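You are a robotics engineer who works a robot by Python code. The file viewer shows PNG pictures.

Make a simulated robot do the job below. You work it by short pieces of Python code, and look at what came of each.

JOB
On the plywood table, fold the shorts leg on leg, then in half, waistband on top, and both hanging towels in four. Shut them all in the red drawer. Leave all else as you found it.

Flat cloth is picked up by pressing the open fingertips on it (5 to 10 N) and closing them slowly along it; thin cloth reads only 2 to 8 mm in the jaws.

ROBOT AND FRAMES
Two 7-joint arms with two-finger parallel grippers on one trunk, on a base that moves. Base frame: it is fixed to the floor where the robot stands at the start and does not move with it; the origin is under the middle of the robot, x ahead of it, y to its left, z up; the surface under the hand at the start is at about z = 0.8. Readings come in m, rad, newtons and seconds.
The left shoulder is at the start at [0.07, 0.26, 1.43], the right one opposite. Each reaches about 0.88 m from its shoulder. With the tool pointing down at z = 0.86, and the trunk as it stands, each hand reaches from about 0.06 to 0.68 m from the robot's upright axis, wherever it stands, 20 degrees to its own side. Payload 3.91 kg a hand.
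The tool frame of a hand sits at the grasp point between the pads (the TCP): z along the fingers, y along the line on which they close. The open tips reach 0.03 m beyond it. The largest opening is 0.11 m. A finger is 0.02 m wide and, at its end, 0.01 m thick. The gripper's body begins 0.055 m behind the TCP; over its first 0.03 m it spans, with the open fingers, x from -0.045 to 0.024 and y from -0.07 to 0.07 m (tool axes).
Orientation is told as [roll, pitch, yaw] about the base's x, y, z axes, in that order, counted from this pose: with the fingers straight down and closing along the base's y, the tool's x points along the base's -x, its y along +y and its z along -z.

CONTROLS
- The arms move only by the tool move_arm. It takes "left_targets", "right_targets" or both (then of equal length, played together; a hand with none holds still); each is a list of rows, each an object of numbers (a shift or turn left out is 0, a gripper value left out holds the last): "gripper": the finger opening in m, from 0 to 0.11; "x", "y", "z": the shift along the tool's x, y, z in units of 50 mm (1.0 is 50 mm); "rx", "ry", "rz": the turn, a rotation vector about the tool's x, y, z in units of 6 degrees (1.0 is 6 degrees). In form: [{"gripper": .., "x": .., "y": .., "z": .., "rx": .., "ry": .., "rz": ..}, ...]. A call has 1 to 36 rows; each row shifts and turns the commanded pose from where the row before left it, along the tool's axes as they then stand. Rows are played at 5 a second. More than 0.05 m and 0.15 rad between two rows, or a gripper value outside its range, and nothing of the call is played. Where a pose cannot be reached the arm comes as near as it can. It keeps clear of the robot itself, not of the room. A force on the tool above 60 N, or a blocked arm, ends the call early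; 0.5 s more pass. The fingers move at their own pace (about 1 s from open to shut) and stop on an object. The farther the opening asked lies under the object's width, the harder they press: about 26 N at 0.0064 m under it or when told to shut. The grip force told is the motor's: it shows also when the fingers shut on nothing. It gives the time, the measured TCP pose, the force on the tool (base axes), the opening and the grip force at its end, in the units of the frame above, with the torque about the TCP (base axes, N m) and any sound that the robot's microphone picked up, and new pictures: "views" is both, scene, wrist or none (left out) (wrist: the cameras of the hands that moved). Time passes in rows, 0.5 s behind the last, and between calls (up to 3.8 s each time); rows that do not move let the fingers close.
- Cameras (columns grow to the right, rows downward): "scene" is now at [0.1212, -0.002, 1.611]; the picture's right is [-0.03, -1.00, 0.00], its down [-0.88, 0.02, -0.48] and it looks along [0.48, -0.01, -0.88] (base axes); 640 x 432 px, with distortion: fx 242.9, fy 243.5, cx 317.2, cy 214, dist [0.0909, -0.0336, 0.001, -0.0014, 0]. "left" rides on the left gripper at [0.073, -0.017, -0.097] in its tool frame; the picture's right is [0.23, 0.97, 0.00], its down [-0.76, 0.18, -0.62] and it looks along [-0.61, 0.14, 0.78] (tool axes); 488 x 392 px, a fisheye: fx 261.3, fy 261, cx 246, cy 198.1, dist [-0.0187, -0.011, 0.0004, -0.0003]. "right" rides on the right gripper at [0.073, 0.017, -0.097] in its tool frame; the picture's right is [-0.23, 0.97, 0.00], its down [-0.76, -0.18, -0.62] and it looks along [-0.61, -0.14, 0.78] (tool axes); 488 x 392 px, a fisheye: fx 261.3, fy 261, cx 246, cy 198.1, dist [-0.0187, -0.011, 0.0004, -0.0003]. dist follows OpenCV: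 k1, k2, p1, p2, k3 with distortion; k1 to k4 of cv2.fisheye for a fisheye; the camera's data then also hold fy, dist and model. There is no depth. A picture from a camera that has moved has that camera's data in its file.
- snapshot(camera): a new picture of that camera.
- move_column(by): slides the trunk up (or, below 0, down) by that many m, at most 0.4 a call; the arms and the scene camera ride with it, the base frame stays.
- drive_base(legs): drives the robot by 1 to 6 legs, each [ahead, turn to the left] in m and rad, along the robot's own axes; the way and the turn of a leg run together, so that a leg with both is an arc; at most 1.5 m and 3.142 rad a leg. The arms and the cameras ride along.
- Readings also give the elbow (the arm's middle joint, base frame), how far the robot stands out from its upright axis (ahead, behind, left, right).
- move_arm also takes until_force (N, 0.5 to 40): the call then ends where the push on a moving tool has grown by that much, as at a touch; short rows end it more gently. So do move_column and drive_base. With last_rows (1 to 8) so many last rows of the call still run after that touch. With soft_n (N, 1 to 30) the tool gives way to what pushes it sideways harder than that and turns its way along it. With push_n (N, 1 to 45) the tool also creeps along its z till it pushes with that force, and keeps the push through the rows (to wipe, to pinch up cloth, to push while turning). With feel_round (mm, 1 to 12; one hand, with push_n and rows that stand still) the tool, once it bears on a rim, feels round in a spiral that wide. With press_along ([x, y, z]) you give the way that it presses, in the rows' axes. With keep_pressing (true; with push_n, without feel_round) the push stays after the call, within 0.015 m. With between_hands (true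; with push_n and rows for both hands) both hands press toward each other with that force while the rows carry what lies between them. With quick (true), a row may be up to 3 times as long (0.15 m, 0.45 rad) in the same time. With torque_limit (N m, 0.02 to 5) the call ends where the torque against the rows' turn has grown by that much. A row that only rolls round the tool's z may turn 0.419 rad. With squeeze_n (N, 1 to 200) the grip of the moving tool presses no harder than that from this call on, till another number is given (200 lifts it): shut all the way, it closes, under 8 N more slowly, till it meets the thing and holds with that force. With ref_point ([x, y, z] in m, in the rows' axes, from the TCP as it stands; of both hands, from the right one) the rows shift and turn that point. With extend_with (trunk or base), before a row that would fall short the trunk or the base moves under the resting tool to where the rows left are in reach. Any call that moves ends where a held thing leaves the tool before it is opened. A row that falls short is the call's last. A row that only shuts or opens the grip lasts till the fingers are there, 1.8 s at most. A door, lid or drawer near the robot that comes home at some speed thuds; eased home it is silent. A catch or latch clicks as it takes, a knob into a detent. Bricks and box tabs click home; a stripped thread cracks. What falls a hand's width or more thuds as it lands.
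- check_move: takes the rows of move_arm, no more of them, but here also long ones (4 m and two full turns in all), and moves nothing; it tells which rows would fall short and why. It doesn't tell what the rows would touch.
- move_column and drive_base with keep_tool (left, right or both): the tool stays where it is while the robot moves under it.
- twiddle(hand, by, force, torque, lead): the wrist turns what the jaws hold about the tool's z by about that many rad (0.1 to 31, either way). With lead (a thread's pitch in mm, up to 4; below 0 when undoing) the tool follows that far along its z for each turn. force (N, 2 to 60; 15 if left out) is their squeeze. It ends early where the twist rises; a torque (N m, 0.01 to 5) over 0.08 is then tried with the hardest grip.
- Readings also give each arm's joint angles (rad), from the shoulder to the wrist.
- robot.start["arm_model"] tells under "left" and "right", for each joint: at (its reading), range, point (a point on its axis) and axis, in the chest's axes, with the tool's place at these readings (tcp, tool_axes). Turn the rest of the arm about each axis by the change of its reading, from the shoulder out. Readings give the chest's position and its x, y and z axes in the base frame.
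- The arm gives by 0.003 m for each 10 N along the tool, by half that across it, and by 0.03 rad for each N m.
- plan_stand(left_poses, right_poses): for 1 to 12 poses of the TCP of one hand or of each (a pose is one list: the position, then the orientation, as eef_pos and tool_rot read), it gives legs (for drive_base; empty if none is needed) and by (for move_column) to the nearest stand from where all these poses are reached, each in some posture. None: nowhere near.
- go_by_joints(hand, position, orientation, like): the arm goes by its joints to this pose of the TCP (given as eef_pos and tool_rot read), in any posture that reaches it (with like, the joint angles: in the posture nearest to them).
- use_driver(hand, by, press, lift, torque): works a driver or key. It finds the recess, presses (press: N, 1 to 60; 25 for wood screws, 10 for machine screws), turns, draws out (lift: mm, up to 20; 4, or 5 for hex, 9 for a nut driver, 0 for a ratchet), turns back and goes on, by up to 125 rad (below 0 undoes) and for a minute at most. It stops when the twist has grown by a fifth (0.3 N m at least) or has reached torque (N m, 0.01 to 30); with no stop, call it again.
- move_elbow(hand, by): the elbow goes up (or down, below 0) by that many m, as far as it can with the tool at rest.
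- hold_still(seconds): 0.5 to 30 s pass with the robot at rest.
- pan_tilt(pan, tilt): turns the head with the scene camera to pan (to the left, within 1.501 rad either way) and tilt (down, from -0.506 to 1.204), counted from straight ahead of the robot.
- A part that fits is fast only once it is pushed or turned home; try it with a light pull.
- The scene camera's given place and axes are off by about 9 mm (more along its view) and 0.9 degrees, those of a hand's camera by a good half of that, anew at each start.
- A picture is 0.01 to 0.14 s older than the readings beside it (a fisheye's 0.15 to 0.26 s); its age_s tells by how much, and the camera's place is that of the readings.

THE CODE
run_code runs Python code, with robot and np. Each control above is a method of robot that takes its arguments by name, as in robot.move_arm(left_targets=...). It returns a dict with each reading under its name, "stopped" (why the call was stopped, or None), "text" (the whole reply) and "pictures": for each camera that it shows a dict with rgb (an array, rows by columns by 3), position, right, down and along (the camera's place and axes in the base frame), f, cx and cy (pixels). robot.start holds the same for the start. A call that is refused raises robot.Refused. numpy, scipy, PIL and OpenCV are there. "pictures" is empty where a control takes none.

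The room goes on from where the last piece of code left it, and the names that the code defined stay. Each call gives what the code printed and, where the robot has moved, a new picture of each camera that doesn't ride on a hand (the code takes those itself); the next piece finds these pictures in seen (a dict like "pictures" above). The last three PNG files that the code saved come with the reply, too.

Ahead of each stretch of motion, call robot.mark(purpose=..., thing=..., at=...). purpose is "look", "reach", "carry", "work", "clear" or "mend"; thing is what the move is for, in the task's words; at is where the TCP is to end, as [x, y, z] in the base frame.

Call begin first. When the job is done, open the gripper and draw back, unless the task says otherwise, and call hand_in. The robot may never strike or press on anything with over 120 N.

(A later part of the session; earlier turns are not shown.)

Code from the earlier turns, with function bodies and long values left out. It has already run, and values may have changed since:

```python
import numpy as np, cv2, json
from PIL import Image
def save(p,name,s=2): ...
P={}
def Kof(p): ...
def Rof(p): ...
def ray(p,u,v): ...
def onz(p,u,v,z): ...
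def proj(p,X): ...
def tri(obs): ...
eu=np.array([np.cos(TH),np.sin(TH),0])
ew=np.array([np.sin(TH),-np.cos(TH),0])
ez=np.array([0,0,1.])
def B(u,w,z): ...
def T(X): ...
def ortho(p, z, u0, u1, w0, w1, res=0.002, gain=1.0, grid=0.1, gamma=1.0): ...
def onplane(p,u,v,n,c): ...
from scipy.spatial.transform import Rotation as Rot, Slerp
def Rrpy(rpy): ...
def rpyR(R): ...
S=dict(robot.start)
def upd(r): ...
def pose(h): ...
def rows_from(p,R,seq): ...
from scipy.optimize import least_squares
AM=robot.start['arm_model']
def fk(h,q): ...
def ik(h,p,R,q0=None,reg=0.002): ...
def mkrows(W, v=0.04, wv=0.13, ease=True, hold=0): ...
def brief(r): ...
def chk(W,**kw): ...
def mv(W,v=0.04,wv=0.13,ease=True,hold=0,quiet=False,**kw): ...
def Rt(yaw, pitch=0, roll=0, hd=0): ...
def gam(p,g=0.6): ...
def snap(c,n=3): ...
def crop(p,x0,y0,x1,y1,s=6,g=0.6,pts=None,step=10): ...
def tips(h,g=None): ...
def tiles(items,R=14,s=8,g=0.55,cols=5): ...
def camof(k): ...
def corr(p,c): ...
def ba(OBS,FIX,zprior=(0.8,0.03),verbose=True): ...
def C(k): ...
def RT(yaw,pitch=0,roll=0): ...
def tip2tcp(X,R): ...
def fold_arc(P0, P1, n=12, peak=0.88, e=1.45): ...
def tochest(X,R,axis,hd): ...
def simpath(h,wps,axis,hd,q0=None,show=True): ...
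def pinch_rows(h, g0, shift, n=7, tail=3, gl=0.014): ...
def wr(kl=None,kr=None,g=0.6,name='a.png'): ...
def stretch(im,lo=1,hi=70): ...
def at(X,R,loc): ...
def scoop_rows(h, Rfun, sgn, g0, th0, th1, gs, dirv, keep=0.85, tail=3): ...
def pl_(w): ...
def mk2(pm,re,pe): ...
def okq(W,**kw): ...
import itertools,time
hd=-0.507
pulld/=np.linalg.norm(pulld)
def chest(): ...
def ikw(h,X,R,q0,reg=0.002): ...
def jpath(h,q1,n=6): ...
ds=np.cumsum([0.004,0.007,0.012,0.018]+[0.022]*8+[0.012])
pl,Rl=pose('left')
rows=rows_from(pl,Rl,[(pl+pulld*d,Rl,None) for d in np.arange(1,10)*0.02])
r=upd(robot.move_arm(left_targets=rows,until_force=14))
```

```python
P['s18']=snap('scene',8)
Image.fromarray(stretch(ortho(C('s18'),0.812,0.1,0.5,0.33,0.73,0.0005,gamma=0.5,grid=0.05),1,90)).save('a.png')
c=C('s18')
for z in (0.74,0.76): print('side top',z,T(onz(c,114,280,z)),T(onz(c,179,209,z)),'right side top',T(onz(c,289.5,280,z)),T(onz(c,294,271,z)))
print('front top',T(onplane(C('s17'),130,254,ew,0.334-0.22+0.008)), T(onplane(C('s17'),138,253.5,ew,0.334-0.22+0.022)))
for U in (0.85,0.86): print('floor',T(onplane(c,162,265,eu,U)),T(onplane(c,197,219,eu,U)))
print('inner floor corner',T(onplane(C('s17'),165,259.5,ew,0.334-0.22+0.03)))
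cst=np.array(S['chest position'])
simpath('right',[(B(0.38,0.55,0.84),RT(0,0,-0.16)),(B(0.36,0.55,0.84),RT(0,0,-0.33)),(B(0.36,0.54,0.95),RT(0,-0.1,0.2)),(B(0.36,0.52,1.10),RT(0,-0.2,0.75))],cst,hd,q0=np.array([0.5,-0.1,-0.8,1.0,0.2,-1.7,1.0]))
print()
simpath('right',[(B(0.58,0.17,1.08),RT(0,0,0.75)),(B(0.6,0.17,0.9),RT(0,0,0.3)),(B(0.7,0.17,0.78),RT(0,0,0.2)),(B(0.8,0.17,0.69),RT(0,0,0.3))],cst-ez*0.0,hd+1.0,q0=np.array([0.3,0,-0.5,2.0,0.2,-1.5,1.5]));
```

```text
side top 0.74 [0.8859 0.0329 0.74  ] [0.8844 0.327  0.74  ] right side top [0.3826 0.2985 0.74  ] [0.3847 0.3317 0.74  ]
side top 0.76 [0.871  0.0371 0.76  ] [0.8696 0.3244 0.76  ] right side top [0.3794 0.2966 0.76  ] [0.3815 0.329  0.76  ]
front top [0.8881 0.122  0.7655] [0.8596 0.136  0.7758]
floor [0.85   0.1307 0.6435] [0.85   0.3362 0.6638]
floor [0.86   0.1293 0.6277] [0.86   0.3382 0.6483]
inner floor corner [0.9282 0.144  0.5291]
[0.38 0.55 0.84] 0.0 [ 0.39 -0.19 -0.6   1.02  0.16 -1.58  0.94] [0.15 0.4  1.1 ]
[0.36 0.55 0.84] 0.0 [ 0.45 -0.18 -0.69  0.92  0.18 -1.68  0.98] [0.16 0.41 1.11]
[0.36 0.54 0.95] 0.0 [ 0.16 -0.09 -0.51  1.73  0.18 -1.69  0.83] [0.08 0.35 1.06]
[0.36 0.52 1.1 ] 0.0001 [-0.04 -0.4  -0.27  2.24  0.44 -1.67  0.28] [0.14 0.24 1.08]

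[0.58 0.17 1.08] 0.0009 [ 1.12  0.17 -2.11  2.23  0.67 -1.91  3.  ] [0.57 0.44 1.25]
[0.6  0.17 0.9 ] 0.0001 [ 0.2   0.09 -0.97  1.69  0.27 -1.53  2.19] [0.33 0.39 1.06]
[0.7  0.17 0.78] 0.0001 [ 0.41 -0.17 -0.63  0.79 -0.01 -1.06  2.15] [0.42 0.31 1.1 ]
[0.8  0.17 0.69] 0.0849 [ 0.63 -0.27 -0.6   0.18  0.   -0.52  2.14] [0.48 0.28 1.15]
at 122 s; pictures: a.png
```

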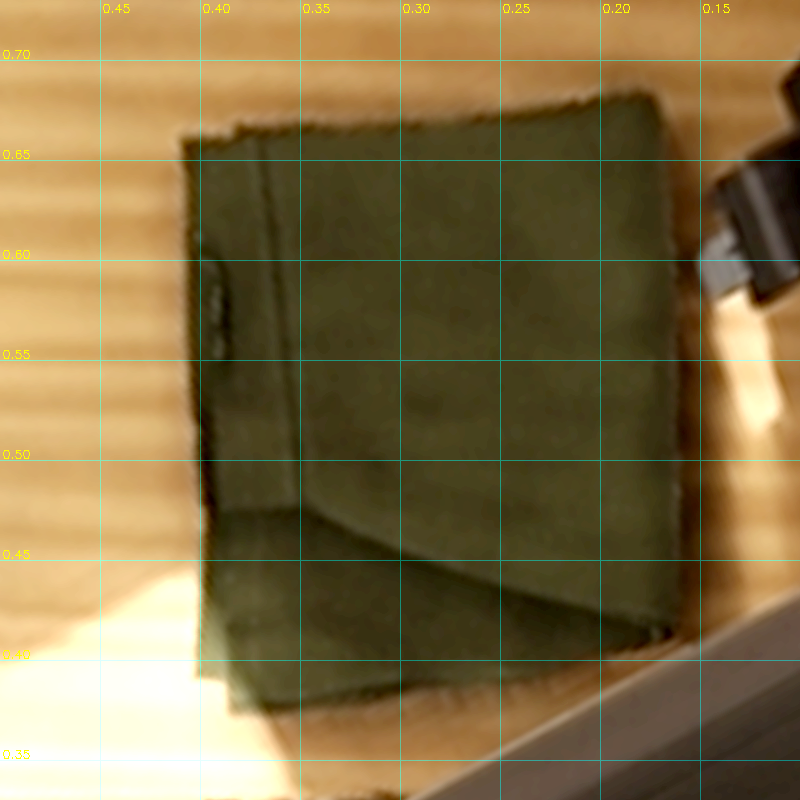

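```python
pl,Rl=pose('left'); PLopen=pl.copy()
Rg=RT(0,0,-0.155); g0=0.078
X=at(B(0.419,0.545,0.800),Rg,[0,g0/2+0.006,0.03]); print(T(X))
W={'left':[(pl+ew*0.004,Rl,0.028),(pl+ew*0.004-Rl[:,2]*0.045,Rl,0.028),(pl-Rl[:,2]*0.06,Rl,0.028)],
   'right':[(B(0.2,0.55,0.935),RT(0.3,-0.2,0),g0),(X+ez*0.05-eu*0.02,RT(0.03,-0.03,-0.12),g0),(X+ez*0.025,Rg,g0)]}
if chk(W):
    robot.mark(purpose="reach",thing="shorts",at=X.tolist())
    r=upd(robot.move_arm(left_targets=[dict(gripper=0.028),{}]))
    r=mv(W); P['r15']=snap('right',4)
    Image.fromarray(crop(C('r15'),60,0,460,280,3,g=0.5,step=20,pts=proj(C('r15'),tips('right')-ez*0.025))).save('a.png')
```

```text
[0.3792 0.545  0.8366]
8 rows: right hand would fall short: row 8 (row 8: the arm would meet the robot's body; short by 0.008 m and 0.017 rad; another posture of the arm reaches the last pose; with extend_with the robot looks for a place from which the rows are in reach)
at 122 s; pictures: scene
```

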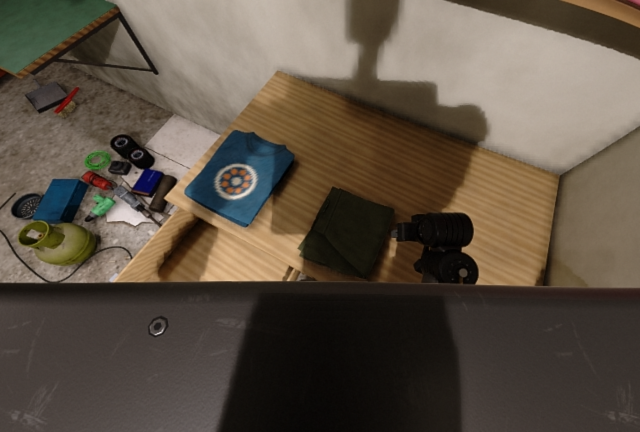

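```python
Wl=W['left']; good=None
for a,b in itertools.product([(B(0.2,0.6,0.95),RT(0.2,-0.1,0)),(B(0.22,0.55,0.97),RT(0.1,-0.15,0)),(B(0.2,0.5,0.95),RT(0.1,-0.2,-0.05)),(B(0.25,0.62,0.93),RT(0.0,-0.1,-0.1))],[X+ez*0.05-eu*0.02,X+ez*0.08,X+ez*0.06+ew*0.02]):
    Wr=[(a[0],a[1],g0),(b,RT(0.0,-0.03,-0.12),g0),(X+ez*0.025,Rg,g0)]
    ok,t=okq({'left':Wl,'right':Wr}); 
    ok2,t2=okq({'right':Wr+[(X,Rg,g0),(X-eu*0.015+ez*0.003,RT(0,0,-0.33),None)]}) if ok else (False,'')
    print(ok,ok2,t[:90])
    if ok and ok2 and good is None: good=Wr
q1,e=ikw('right',X+ez*0.03,Rg,[0.55,0.0,-1.0,1.15,0.22,-1.7,1.2]); print(q1,e); jpath('right',q1)
```

```text
False False right hand would fall short: row 9 (row 9: the arm would meet the robot's body; short by 0
False False right hand would fall short: row 10, 11 (row 10: the arm would meet the robot's body; shor
False False right hand would fall short: row 10 (row 10: the arm would meet the robot's body; short by
False False right hand would fall short: row 10 (row 10: the arm would meet the robot's body; short by
False False right hand would fall short: row 10, 11 (row 10: the arm would meet the robot's body; shor
False False right hand would fall short: row 10 (row 10: the arm would meet the robot's body; short by
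True True every row is in reach
False False right hand would fall short: row 10, 11 (row 10: the arm would meet the robot's body; shor
True False every row is in reach
False False right hand would fall short: row 10 (row 10: the arm would meet the robot's body; short by
False False right hand would fall short: row 11, 12 (row 11: the arm would meet the robot's body; shor
False False right hand would fall short: row 10 (row 10: the arm would meet the robot's body; short by
[ 0.3693 -0.1592 -0.6109  1.1575  0.1362 -1.6891  0.9735] 1.1723945729482626e-05
[0.121 0.551 0.951] z [ 0.14  0.26 -0.96] elb [0.02 0.21 1.06]
[0.207 0.557 0.926] z [ 0.21  0.14 -0.97] elb [0.04 0.25 1.05]
[0.282 0.552 0.909] z [ 0.21  0.03 -0.98] elb [0.07 0.29 1.06]
[0.338 0.542 0.895] z [ 0.14 -0.04 -0.99] elb [0.09 0.33 1.06]
[0.37  0.537 0.88 ] z [ 0.01 -0.05 -1.  ] elb [0.12 0.36 1.07]
[0.379 0.545 0.867] z [-0.15  0.   -0.99] elb [0.14 0.4  1.09]
at 122 s; pictures: scene
```

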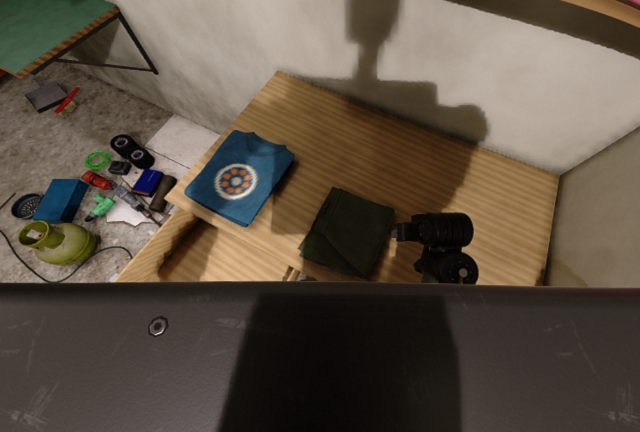

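```python
robot.mark(purpose="clear",thing="red drawer",at=Wl[-1][0].tolist())
r=upd(robot.move_arm(left_targets=[dict(gripper=0.028),{}]))
W={'left':Wl[1:],'right':[(B(0.18,0.56,0.94),RT(0.2,-0.2,0),g0),(B(0.24,0.57,0.92),RT(-0.1,-0.1,-0.05),g0)]}
if chk(W):
    r=mv(W,quiet=True); print(r['stopped'],S['left_wrist_force'])
    robot.mark(purpose="reach",thing="shorts",at=X.tolist())
    r=upd(robot.drive_base(legs=[[0,0.17]])); print(r['stopped'],S['robot x, y, heading'])
    W={'right':[(X+ez*0.045-eu*0.015,RT(0.0,-0.03,-0.12),g0),(X+ez*0.025,Rg,g0)]}
    if chk(W):
        r=mv(W); P['r15']=snap('right',4)
        Image.fromarray(crop(C('r15'),60,0,460,280,3,g=0.5,step=20,pts=proj(C('r15'),tips('right')-ez*0.025))).save('a.png')
        chk({'right':[(X,Rg,g0),(X-eu*0.015+ez*0.003,RT(0,0,-0.33),None)]})
```

```text
6 rows: every row is in reach
None [0.7, 0.0, 3.3]
None [0.2163, 0.0109, -0.33]
4 rows: every row is in reach
stopped: None
left T [ 0.5165 -0.221   0.7448] rpy [0.799, 0.01, -2.409] F [0.6, 0.3, 3.3] open 0.0278 grip 0.1 elbowT [ 0.4582 -0.2796  1.177 ] q [-0.792, 0.546, -0.279, 0.782, -0.07, 0.93, -1.464]
right T [0.3779 0.5451 0.8615] rpy [-0.155, 0.0, -0.991] F [-0.1, 0.5, 0.3] open 0.078 grip 0.1 elbowT [0.1327 0.4034 1.071 ] q [0.26, -0.058, -0.379, 1.339, -0.206, -1.74, 1.243]
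base [0.2163, 0.0109, -0.33] chest [0.1916 0.1091 1.428 ] t 128.9
  + right joints allow a turn about the tool's z of : [2.967, -5.236]
2 rows: every row is in reach
at 129 s; pictures: scene, a.png
```

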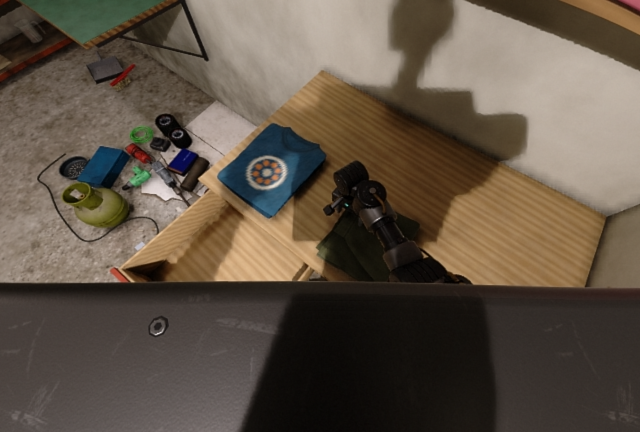

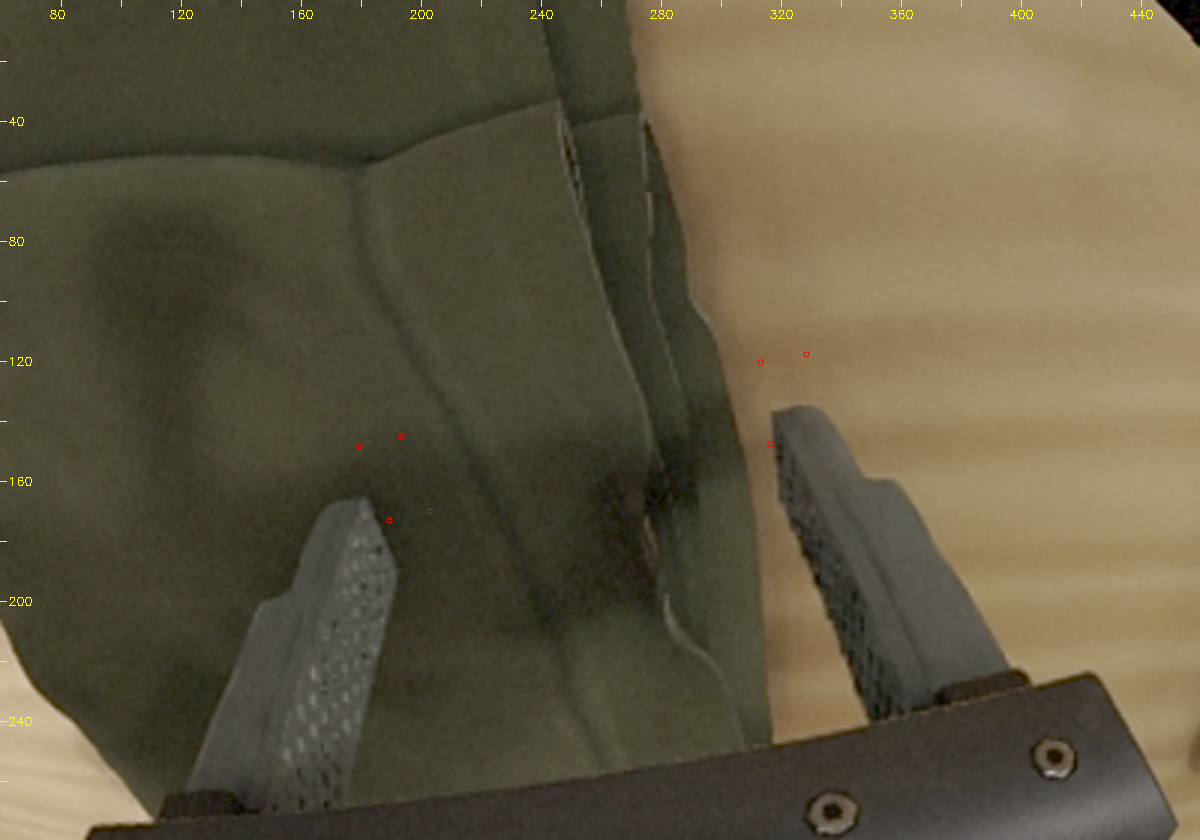

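```python
r=mv({'right':[(X+ez*0.008,Rg,None)]},v=0.02,quiet=True); t0=np.array(S['right_ft_torque']);f0=np.array(S['right_wrist_force'])
r=upd(robot.move_arm(right_targets=[{}]*6,push_n=7)); brief(r)
print('dF',T(np.array(S['right_wrist_force'])-f0),'dT',T(np.array(S['right_ft_torque'])-t0)); print(T(tips('right'))[[0,2,4,6]])
```

```text
stopped: None
left T [ 0.5163 -0.2216  0.7446] rpy [0.799, 0.01, -2.409] F [0.5, 0.3, 3.3] open 0.0278 grip 0.2 elbowT [ 0.4582 -0.2796  1.177 ] q [-0.792, 0.546, -0.279, 0.78, -0.07, 0.932, -1.464]
right T [0.378  0.5455 0.8369] rpy [-0.145, -0.002, -1.0] F [-0.3, 0.2, 7.4] open 0.0777 grip 0.0 elbowT [0.1333 0.4061 1.072 ] q [0.269, -0.051, -0.396, 1.251, -0.19, -1.648, 1.251]
base [0.2163, 0.0109, -0.33] chest [0.191  0.1082 1.4282] t 130.8
  + left_mean force : [0.47, 0.26, 3.26]
  + right_mean force : [0.14, 0.29, 2.78]
  + right joints allow a turn about the tool's z of : [2.443, -6.283]
dF [-0.281  -0.3017  7.4   ] dT [-0.0108  0.2553 -0.02  ]
[[0.3352 0.5553 0.8128]
 [0.3253 0.5552 0.8143]
 [0.4121 0.5557 0.8016]
 [0.4219 0.5558 0.8002]]
at 131 s; pictures: scene
```

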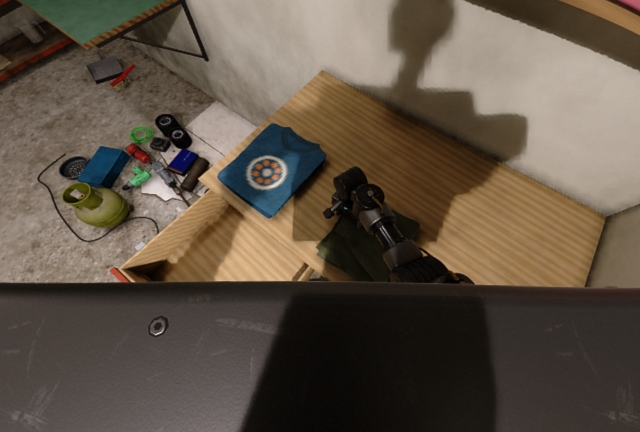

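```python
rows=scoop_rows('right',lambda t:RT(0,0,t),1,0.078,-0.145,-0.32,[0.071,0.064,0.057,0.05,0.043,0.036,0.029,0.022],-eu,tail=5)
robot.mark(purpose="reach",thing="shorts",at=B(0.36,0.545,0.835).tolist())
r=upd(robot.move_arm(right_targets=rows,push_n=7)); brief(r)
P['r16']=snap('right',4); Image.fromarray(crop(C('r16'),60,0,460,280,3,g=0.5,step=20)).save('a.png')
```

```text
stopped: None
left T [ 0.5164 -0.2214  0.7447] rpy [0.799, 0.01, -2.409] F [0.5, 0.2, 3.4] open 0.0278 grip 0.0 elbowT [ 0.4582 -0.2796  1.177 ] q [-0.792, 0.546, -0.279, 0.782, -0.07, 0.93, -1.464]
right T [0.3636 0.5451 0.8364] rpy [-0.335, -0.004, -1.002] F [0.3, -1.1, 7.0] open 0.0083 grip 25.5 elbowT [0.1486 0.4232 1.081 ] q [0.337, -0.051, -0.483, 1.138, -0.164, -1.766, 1.293]
base [0.2164, 0.0109, -0.33] chest [0.1912 0.1086 1.428 ] t 134.0
  + left_mean force : [0.47, 0.18, 3.27]
  + right_mean force : [-0.04, -0.48, 7.72]
  + right joints allow a turn about the tool's z of : [2.793, -6.283]
at 134 s; pictures: scene, a.png
```

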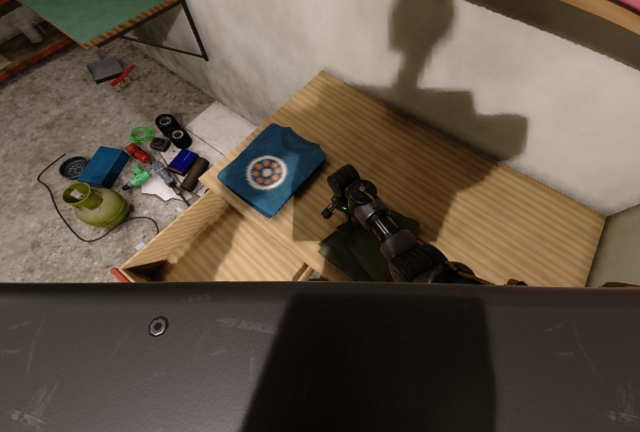

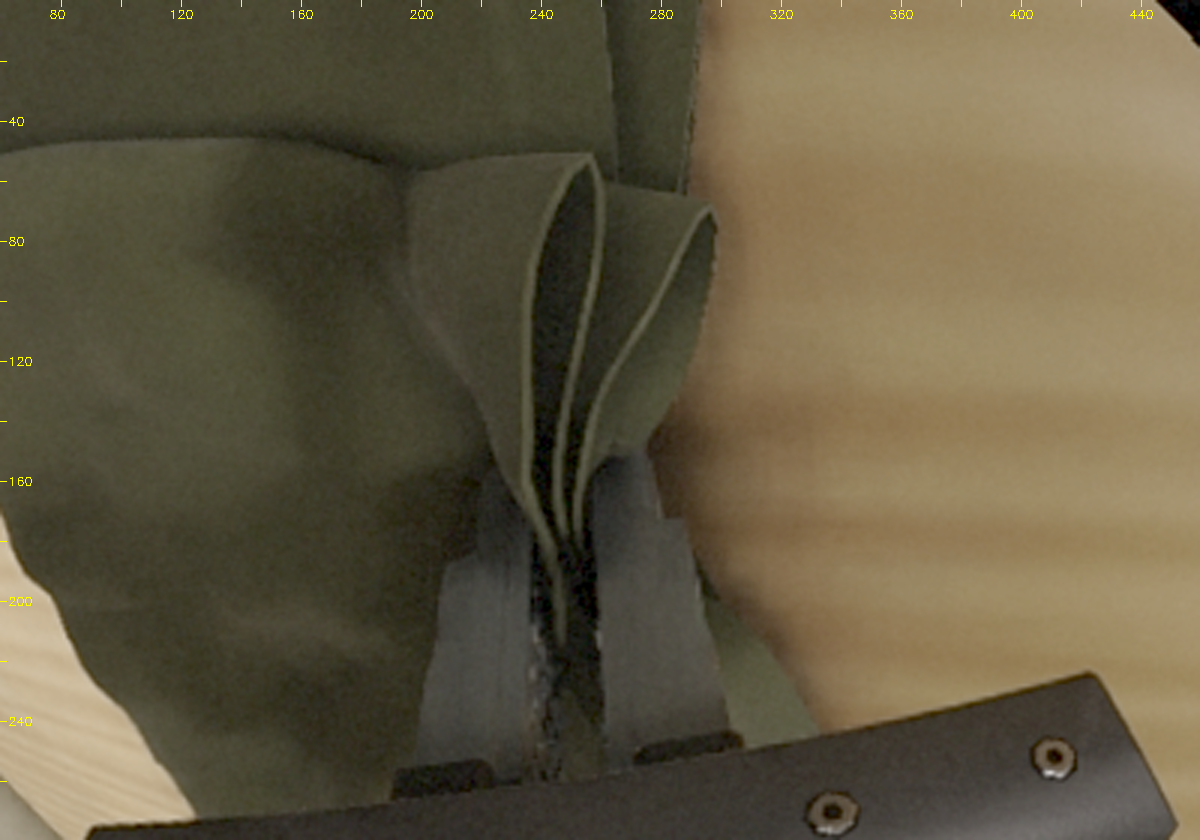

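```python
pr,Rr_=pose('right'); tp=pr+0.03*Rr_[:,2]
Q=RT(0,0,-0.15)
robot.mark(purpose="carry",thing="shorts",at=B(0.8,0.17,0.68).tolist())
r=mv({'right':[(tip2tcp(tp+B(-0.008,0,0.055),Q),Q,0.0)]},v=0.018)
P['r17']=snap('right',4); Image.fromarray(crop(C('r17'),60,0,460,280,3,g=0.5,step=20)).save('a.png')
P['s19']=snap('scene',6); Image.fromarray(crop(P['s19'],290,180,440,290,7,g=0.5)).save('b.png')
P['l16']=snap('left',3); save(gam(P['l16'],0.5),'c.png')
```

```text
stopped: None
left T [ 0.5166 -0.221   0.7449] rpy [0.799, 0.01, -2.409] F [0.6, 0.2, 3.2] open 0.0278 grip 0.1 elbowT [ 0.4582 -0.2796  1.177 ] q [-0.792, 0.546, -0.279, 0.784, -0.07, 0.93, -1.464]
right T [0.3502 0.5457 0.8898] rpy [-0.147, 0.005, -0.993] F [-0.6, 0.2, -1.0] open 0.0081 grip 25.1 elbowT [0.1109 0.3892 1.063 ] q [0.192, -0.04, -0.323, 1.527, -0.19, -1.85, 1.171]
base [0.2164, 0.0109, -0.33] chest [0.1918 0.1094 1.428 ] t 135.7
  + right joints allow a turn about the tool's z of : [2.793, -1.047]
at 136 s; pictures: scene, a.png, b.png, c.png
```

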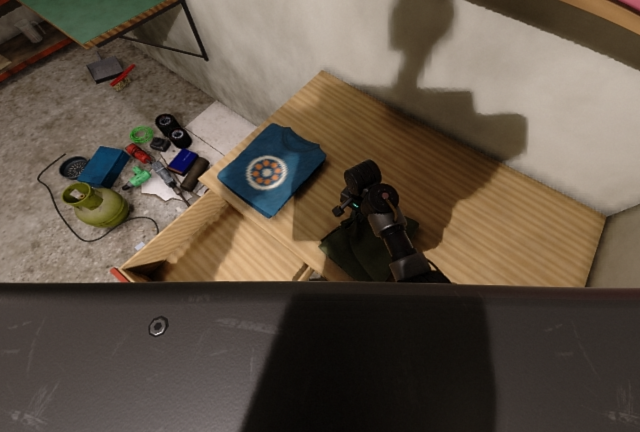

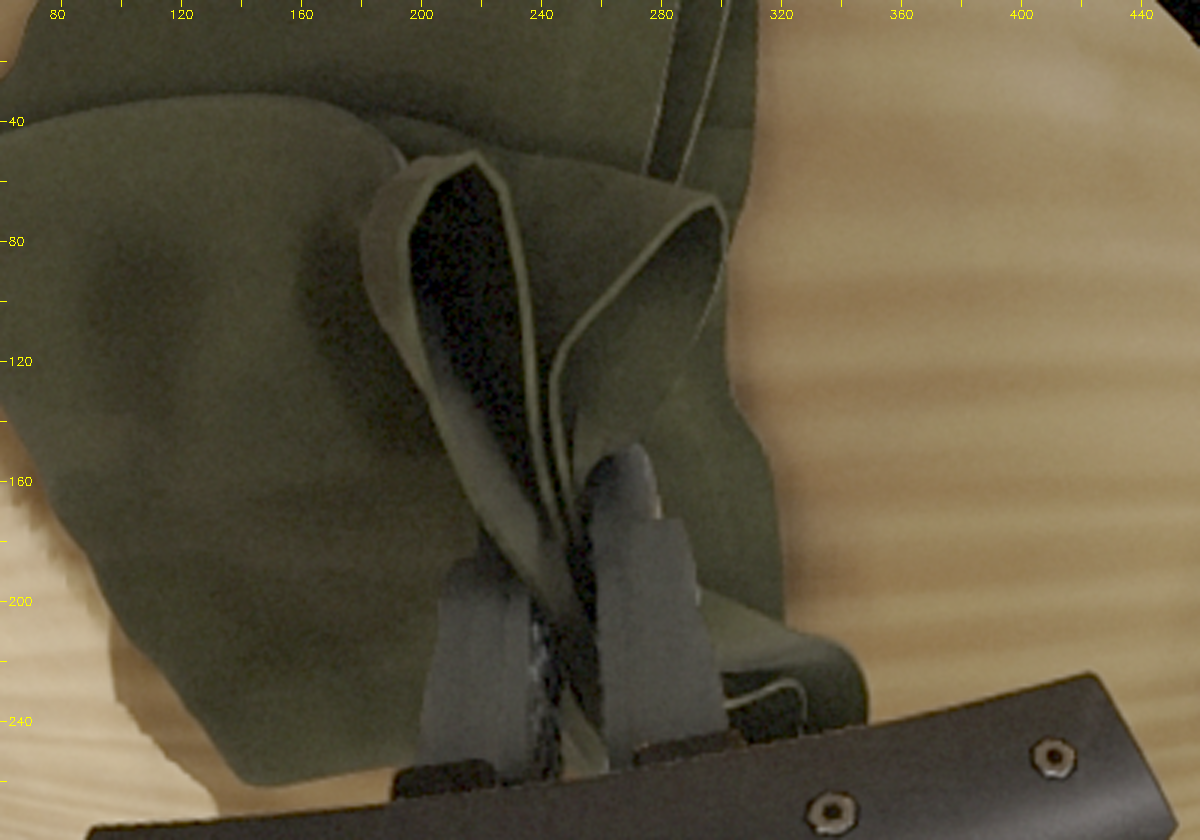

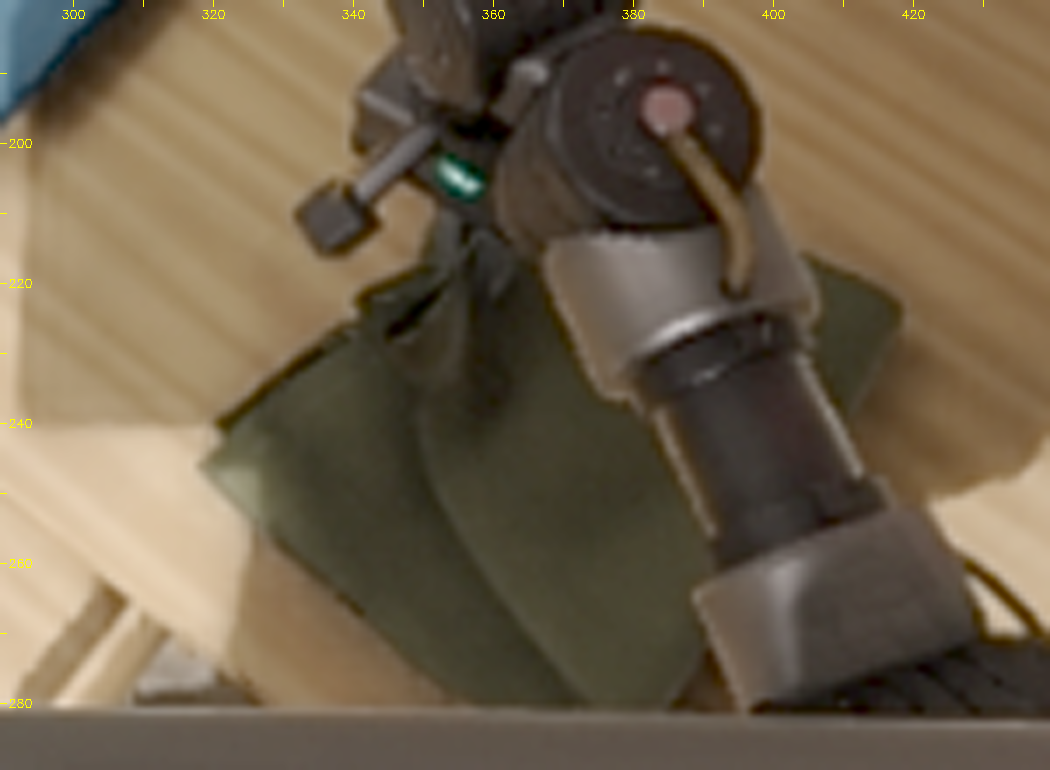

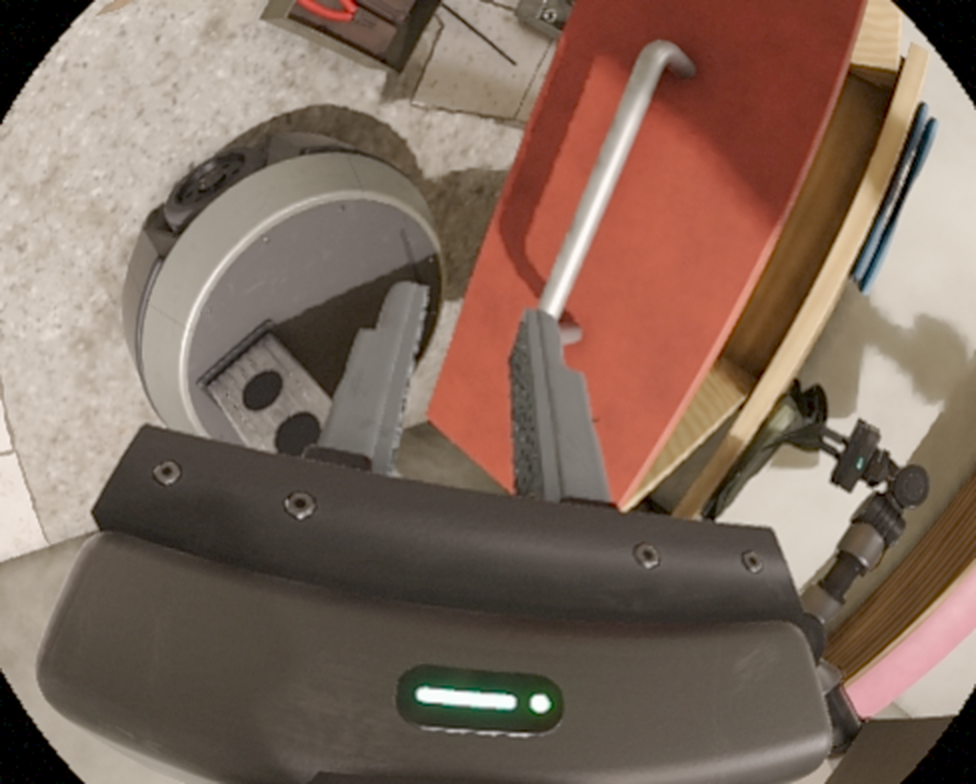

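```python
P['l16']=snap('left',8); P['r17']=snap('right',6)
Image.fromarray(crop(P['l16'],340,170,460,280,9,g=0.45)).save('a.png')
Image.fromarray(stretch(crop(P['r17'],180,0,380,260,4,g=0.5,step=20),1,75)).save('b.png')
Image.fromarray(ortho(C('r17'),0.804,0.25,0.45,0.4,0.72,0.0004,gamma=0.45,grid=0.025)).save('c.png')
```

```text
at 136 s; pictures: a.png, b.png, c.png
```

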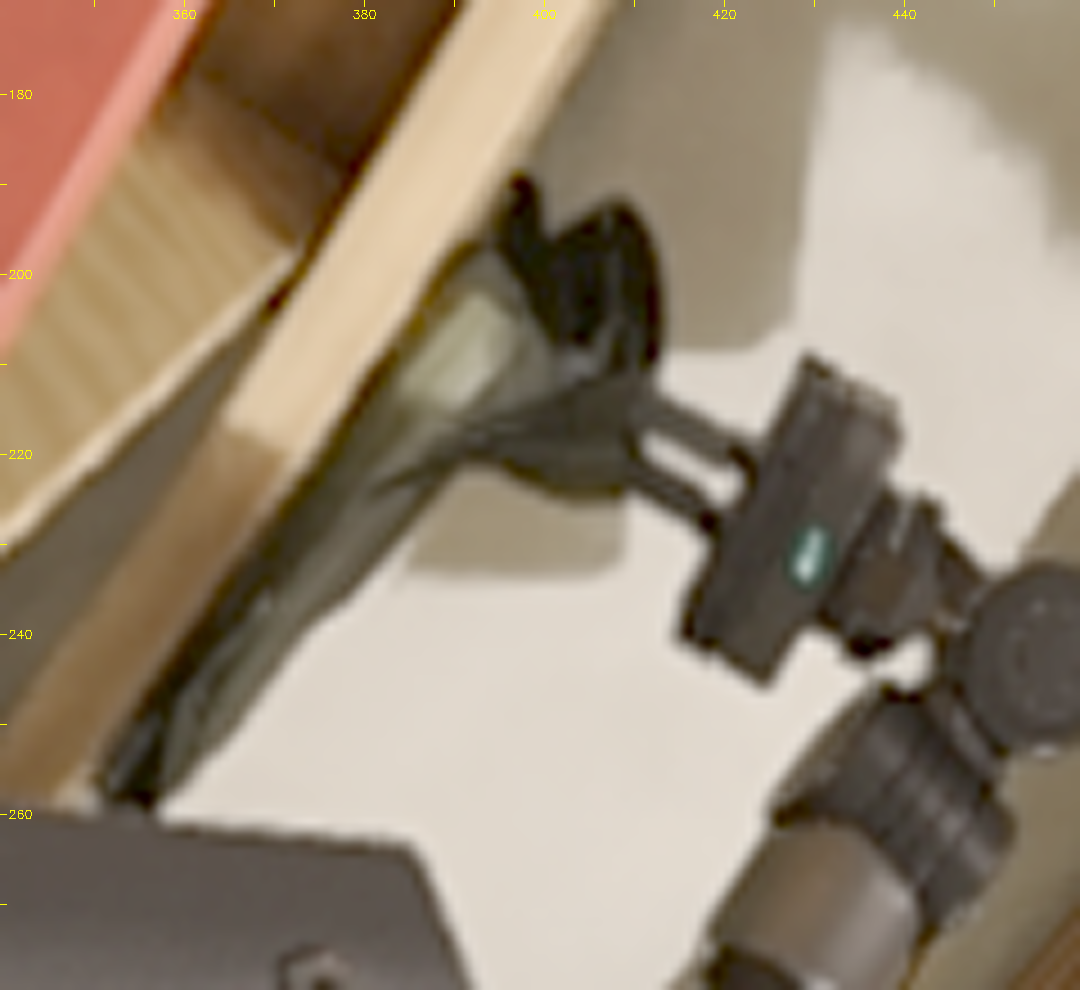

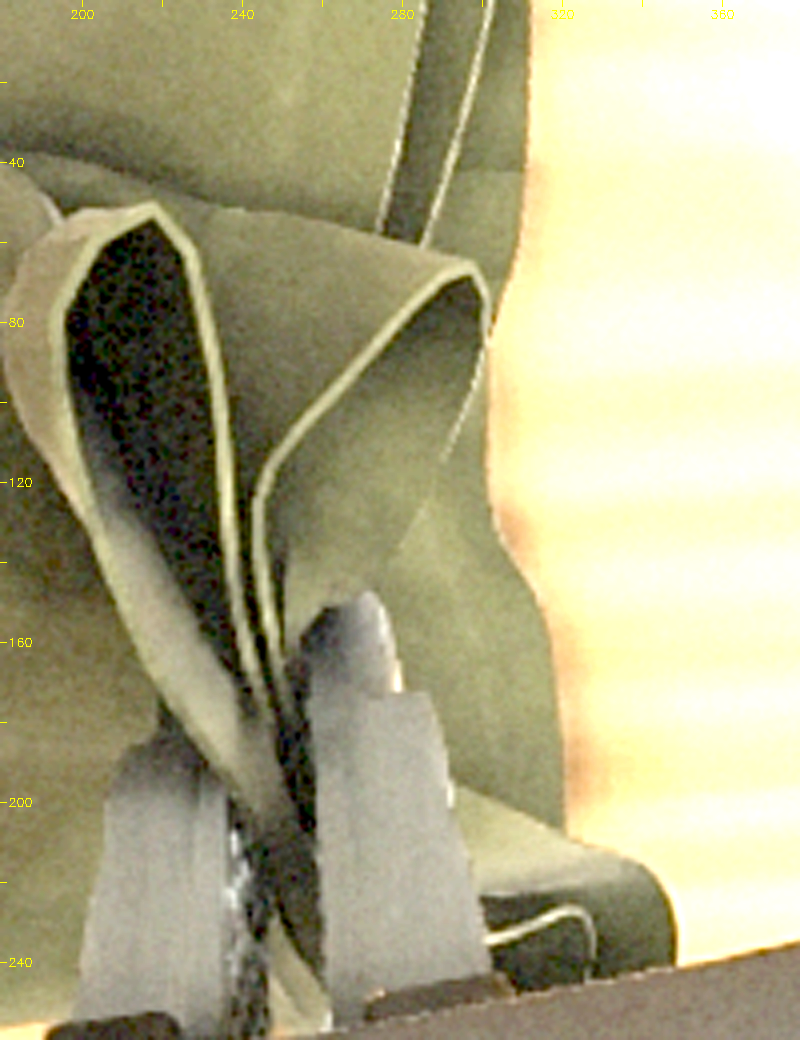

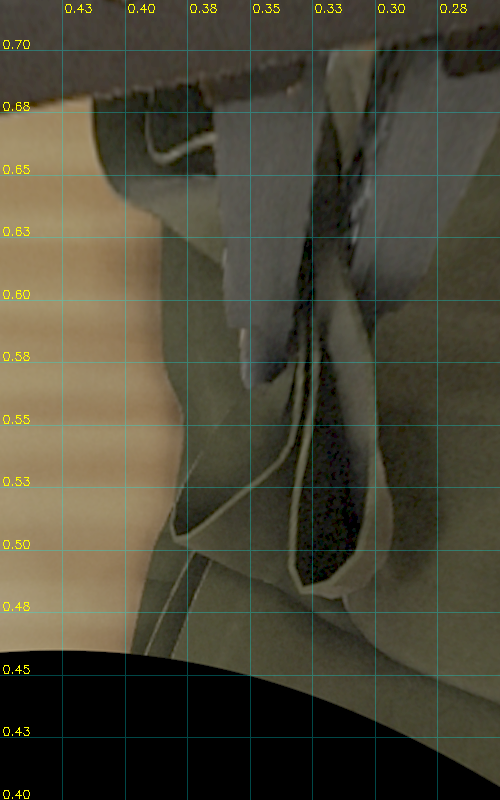

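```python
robot.mark(purpose="mend",thing="shorts",at=B(0.37,0.545,0.85).tolist())
Q=RT(0,0,-0.33)
r=mv({'right':[(tip2tcp(B(0.356,0.545,0.824),Q),Q,0.0)]},v=0.018,quiet=True); print(r['stopped'])
pr,Rr_=pose('right')
Rg=RT(0,0,0.15); g0=0.07
X=at(B(0.147,0.55,0.800),Rg,[0,-g0/2-0.006,0.03]); print(T(X))
wp=[(pr+B(0.004,0,0.0),Rr_,0.035),(pr+B(0.03,0,-0.004),Rr_,0.035),(pr+B(0.058,0,-0.005),RT(0,0,-0.25),0.035),(pr+B(0.065,0,0.035),RT(0,-0.05,-0.1),0.05),(B(0.3,0.55,0.905),RT(0,-0.05,0.05),g0),(X+ez*0.05+eu*0.01,Rg,g0),(X+ez*0.035,Rg,g0)]
if chk({'right':wp},v=0.022):
    r=upd(robot.move_arm(right_targets=[dict(gripper=0.035),{}]))
    r=mv({'right':wp},v=0.022)
    P['r18']=snap('right',4); save(gam(P['r18'],0.5),'a.png')
    P['s20']=snap('scene',6); Image.fromarray(ortho(C('s20'),0.812,0.1,0.5,0.33,0.73,0.0005,gamma=0.5,grid=0.05)).save('b.png')
    Image.fromarray(ortho(C('r18'),0.808,0.1,0.45,0.38,0.73,0.0005,gamma=0.5,grid=0.05)).save('c.png')
```

```text
None
[0.1831 0.55   0.8358]
18 rows: every row is in reach
stopped: None
left T [ 0.5165 -0.221   0.7448] rpy [0.799, 0.01, -2.409] F [0.4, 0.4, 3.3] open 0.0278 grip 0.1 elbowT [ 0.4582 -0.2796  1.177 ] q [-0.792, 0.546, -0.279, 0.78, -0.07, 0.932, -1.464]
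right T [0.1831 0.5502 0.8703] rpy [0.152, 0.005, -0.998] F [0.1, 0.3, -0.2] open 0.0702 grip 0.1 elbowT [0.0522 0.2593 1.055 ] q [-0.18, -0.173, 0.232, 1.906, 0.26, -1.639, 0.143]
base [0.2163, 0.0109, -0.33] chest [0.1916 0.1091 1.4282] t 142.9
  + right joints allow a turn about the tool's z of : [3.491, -0.175]
at 143 s; pictures: scene, a.png, b.png, c.png
```

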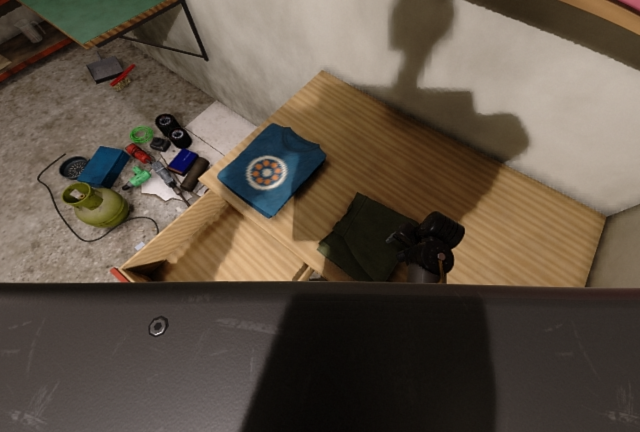

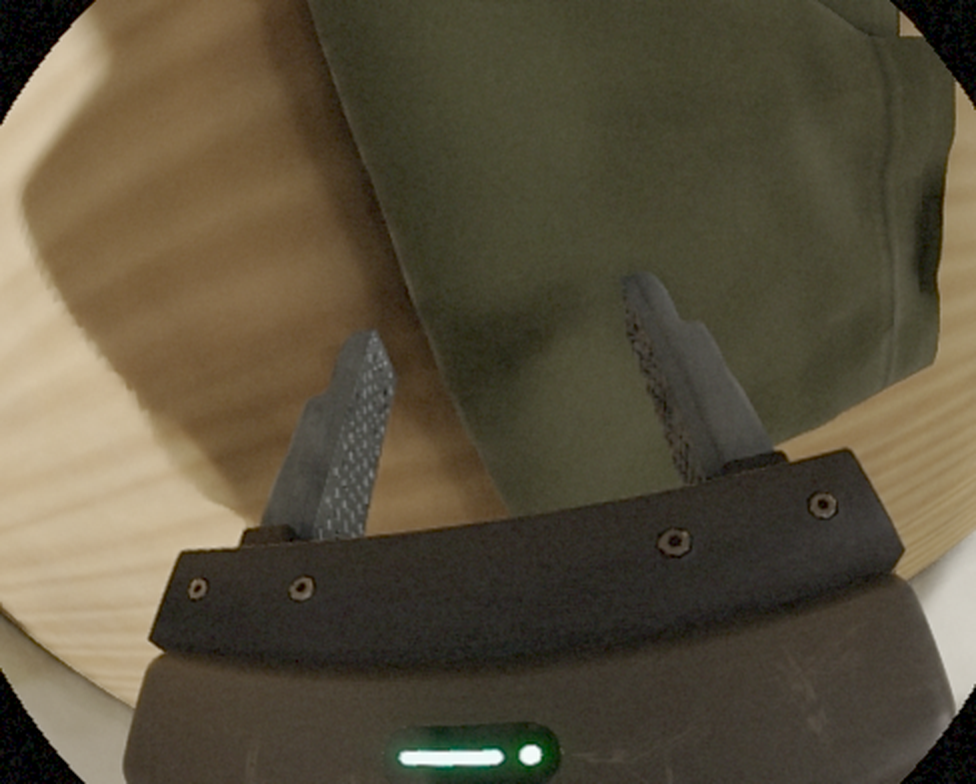

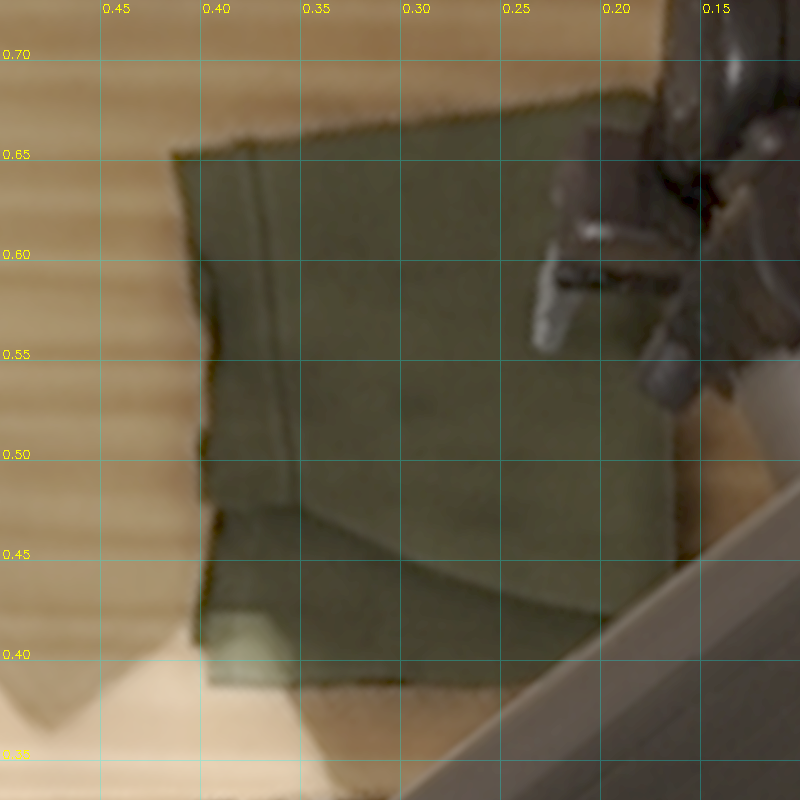

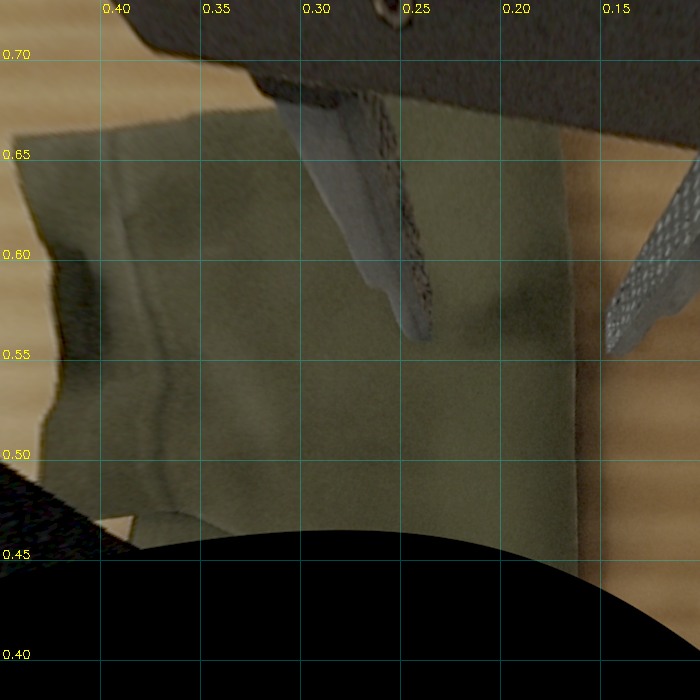

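```python
robot.mark(purpose="reach",thing="shorts",at=X.tolist())
X2=X+eu*0.004
r=mv({'right':[(X2+ez*0.008,Rg,None)]},v=0.02,quiet=True); t0=np.array(S['right_ft_torque']);f0=np.array(S['right_wrist_force'])
r=upd(robot.move_arm(right_targets=[{}]*5,push_n=8))
print('dF',T(np.array(S['right_wrist_force'])-f0),'dT',T(np.array(S['right_ft_torque'])-t0)); print(T(tips('right'))[[0,2,4,6]])
rows=scoop_rows('right',lambda t:RT(0,0,t),-1,0.07,0.148,0.28,[0.063,0.056,0.049,0.042,0.035,0.028],eu,tail=5)
print(robot.check_move(right_targets=rows)['text'])
r=upd(robot.move_arm(right_targets=rows,push_n=8)); brief(r)
P['r19']=snap('right',4); Image.fromarray(crop(C('r19'),60,0,460,280,3,g=0.5,step=20)).save('a.png')
```

```text
dF [-0.1928  0.1133  0.4   ] dT [0.0168 0.0109 0.    ]
[[0.1579 0.5606 0.8038]
 [0.148  0.5607 0.8022]
 [0.2273 0.5603 0.8146]
 [0.2371 0.5603 0.8161]]
every row is in reach
stopped: stopped in row 1 (right hand): the arm was blocked (upper arm on the robot's body); the commanded pose is now the measured one
left T [ 0.5166 -0.2212  0.7448] rpy [0.799, 0.01, -2.407] F [0.5, 0.4, 3.4] open 0.0278 grip 0.1 elbowT [ 0.4573 -0.2801  1.177 ] q [-0.794, 0.546, -0.278, 0.784, -0.07, 0.93, -1.464]
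right T [0.1858 0.5505 0.8386] rpy [0.147, -0.003, -0.99] F [-0.3, 0.6, 0.6] open 0.0632 grip 0.2 elbowT [0.0633 0.2569 1.056 ] q [-0.168, -0.204, 0.276, 1.803, 0.222, -1.529, 0.124]
base [0.2163, 0.0109, -0.33] chest [0.1918 0.1091 1.4278] t 147.6
  + right joints allow a turn about the tool's z of : [2.618, 0.0]
  + the right upper arm leant on something, up to 59 N : 
  + hardest press of base, trunk or arm so far : 58 N
  + stops so far : 1
  + stopped in row 1 (right hand) : the arm was blocked (upper arm on the robot's body); the commanded pose is now the measured one
at 148 s; hardest press of base, trunk or arm so far: 58 N; pictures: scene, a.png
```

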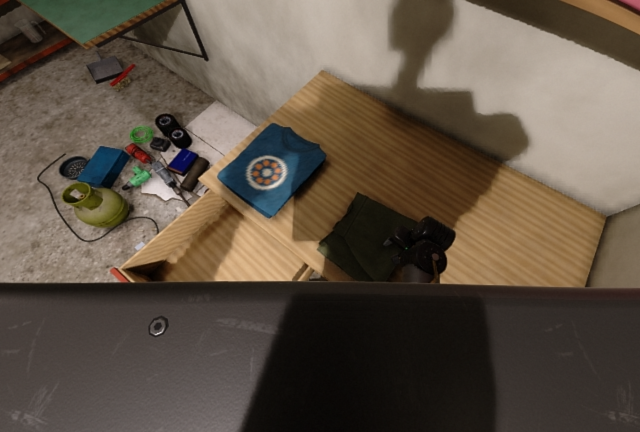

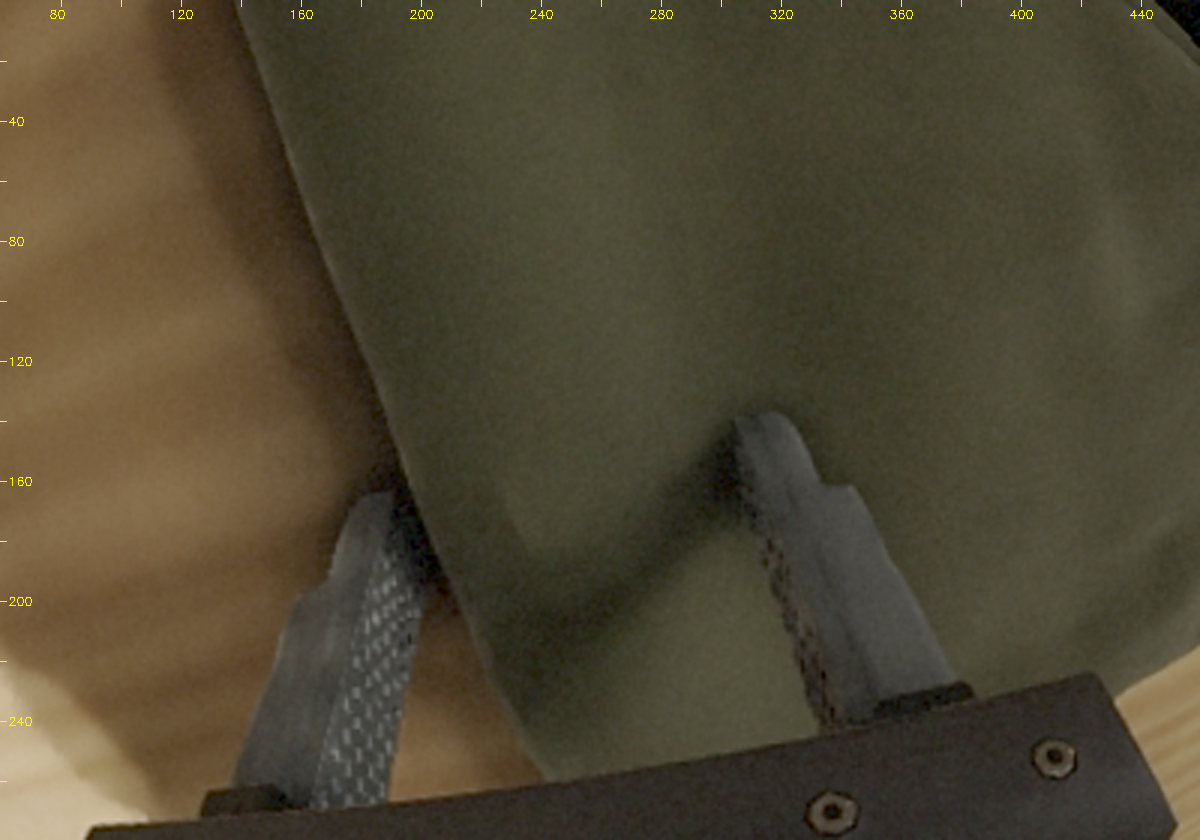

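```python
def ikj2(h,X,R,j2,q0):
    c,Hc=chest(); p=Hc.T@(np.array(X)-c); Rr=Hc.T@R; lo,hi=np.array(AM[h]['range']).T
    def f(q):
        a,A,_=fk(h,q); return np.r_[a-p,0.3*Rot.from_matrix(A@Rr.T).as_rotvec(),0.05*(q[1]-j2)]
    s=least_squares(f,np.clip(q0,lo+1e-3,hi-1e-3),bounds=(lo,hi),max_nfev=100)
    return s.x,np.linalg.norm(f(s.x)[:6]),T(Hc@fk(h,s.x)[2][3]+c)
pr,Rr_=pose('right'); q=np.array(S['right_joint angles'])
for j2 in (-0.2,-0.1,0,0.1,0.2,0.3,0.4):
    q,e,el=ikj2('right',pr,Rr_,j2,q); print(q.round(2),round(e,4),el)
```

```text
[-0.16 -0.2   0.25  1.8   0.31 -1.53  0.05] 0.0 [0.0637 0.258  1.0557]
[-0.06 -0.16  0.09  1.72  1.24 -1.54 -0.68] 0.0017 [0.0794 0.2941 1.0528]
[-0.03 -0.12  0.03  1.68  1.47 -1.57 -0.85] 0.0045 [0.0773 0.3117 1.0515]
[-0.04 -0.09 -0.01  1.69  1.47 -1.59 -0.8 ] 0.0066 [0.068  0.3155 1.0504]
[-0.04 -0.07 -0.05  1.69  1.47 -1.61 -0.76] 0.0085 [0.06   0.3192 1.0496]
[-0.05 -0.04 -0.08  1.7   1.47 -1.63 -0.73] 0.0104 [0.0529 0.3228 1.049 ]
[-0.05 -0.02 -0.11  1.7   1.47 -1.64 -0.7 ] 0.0122 [0.0466 0.3263 1.0487]
at 148 s; hardest press of base, trunk or arm so far: 58 N; pictures: none, as the robot has not moved
```

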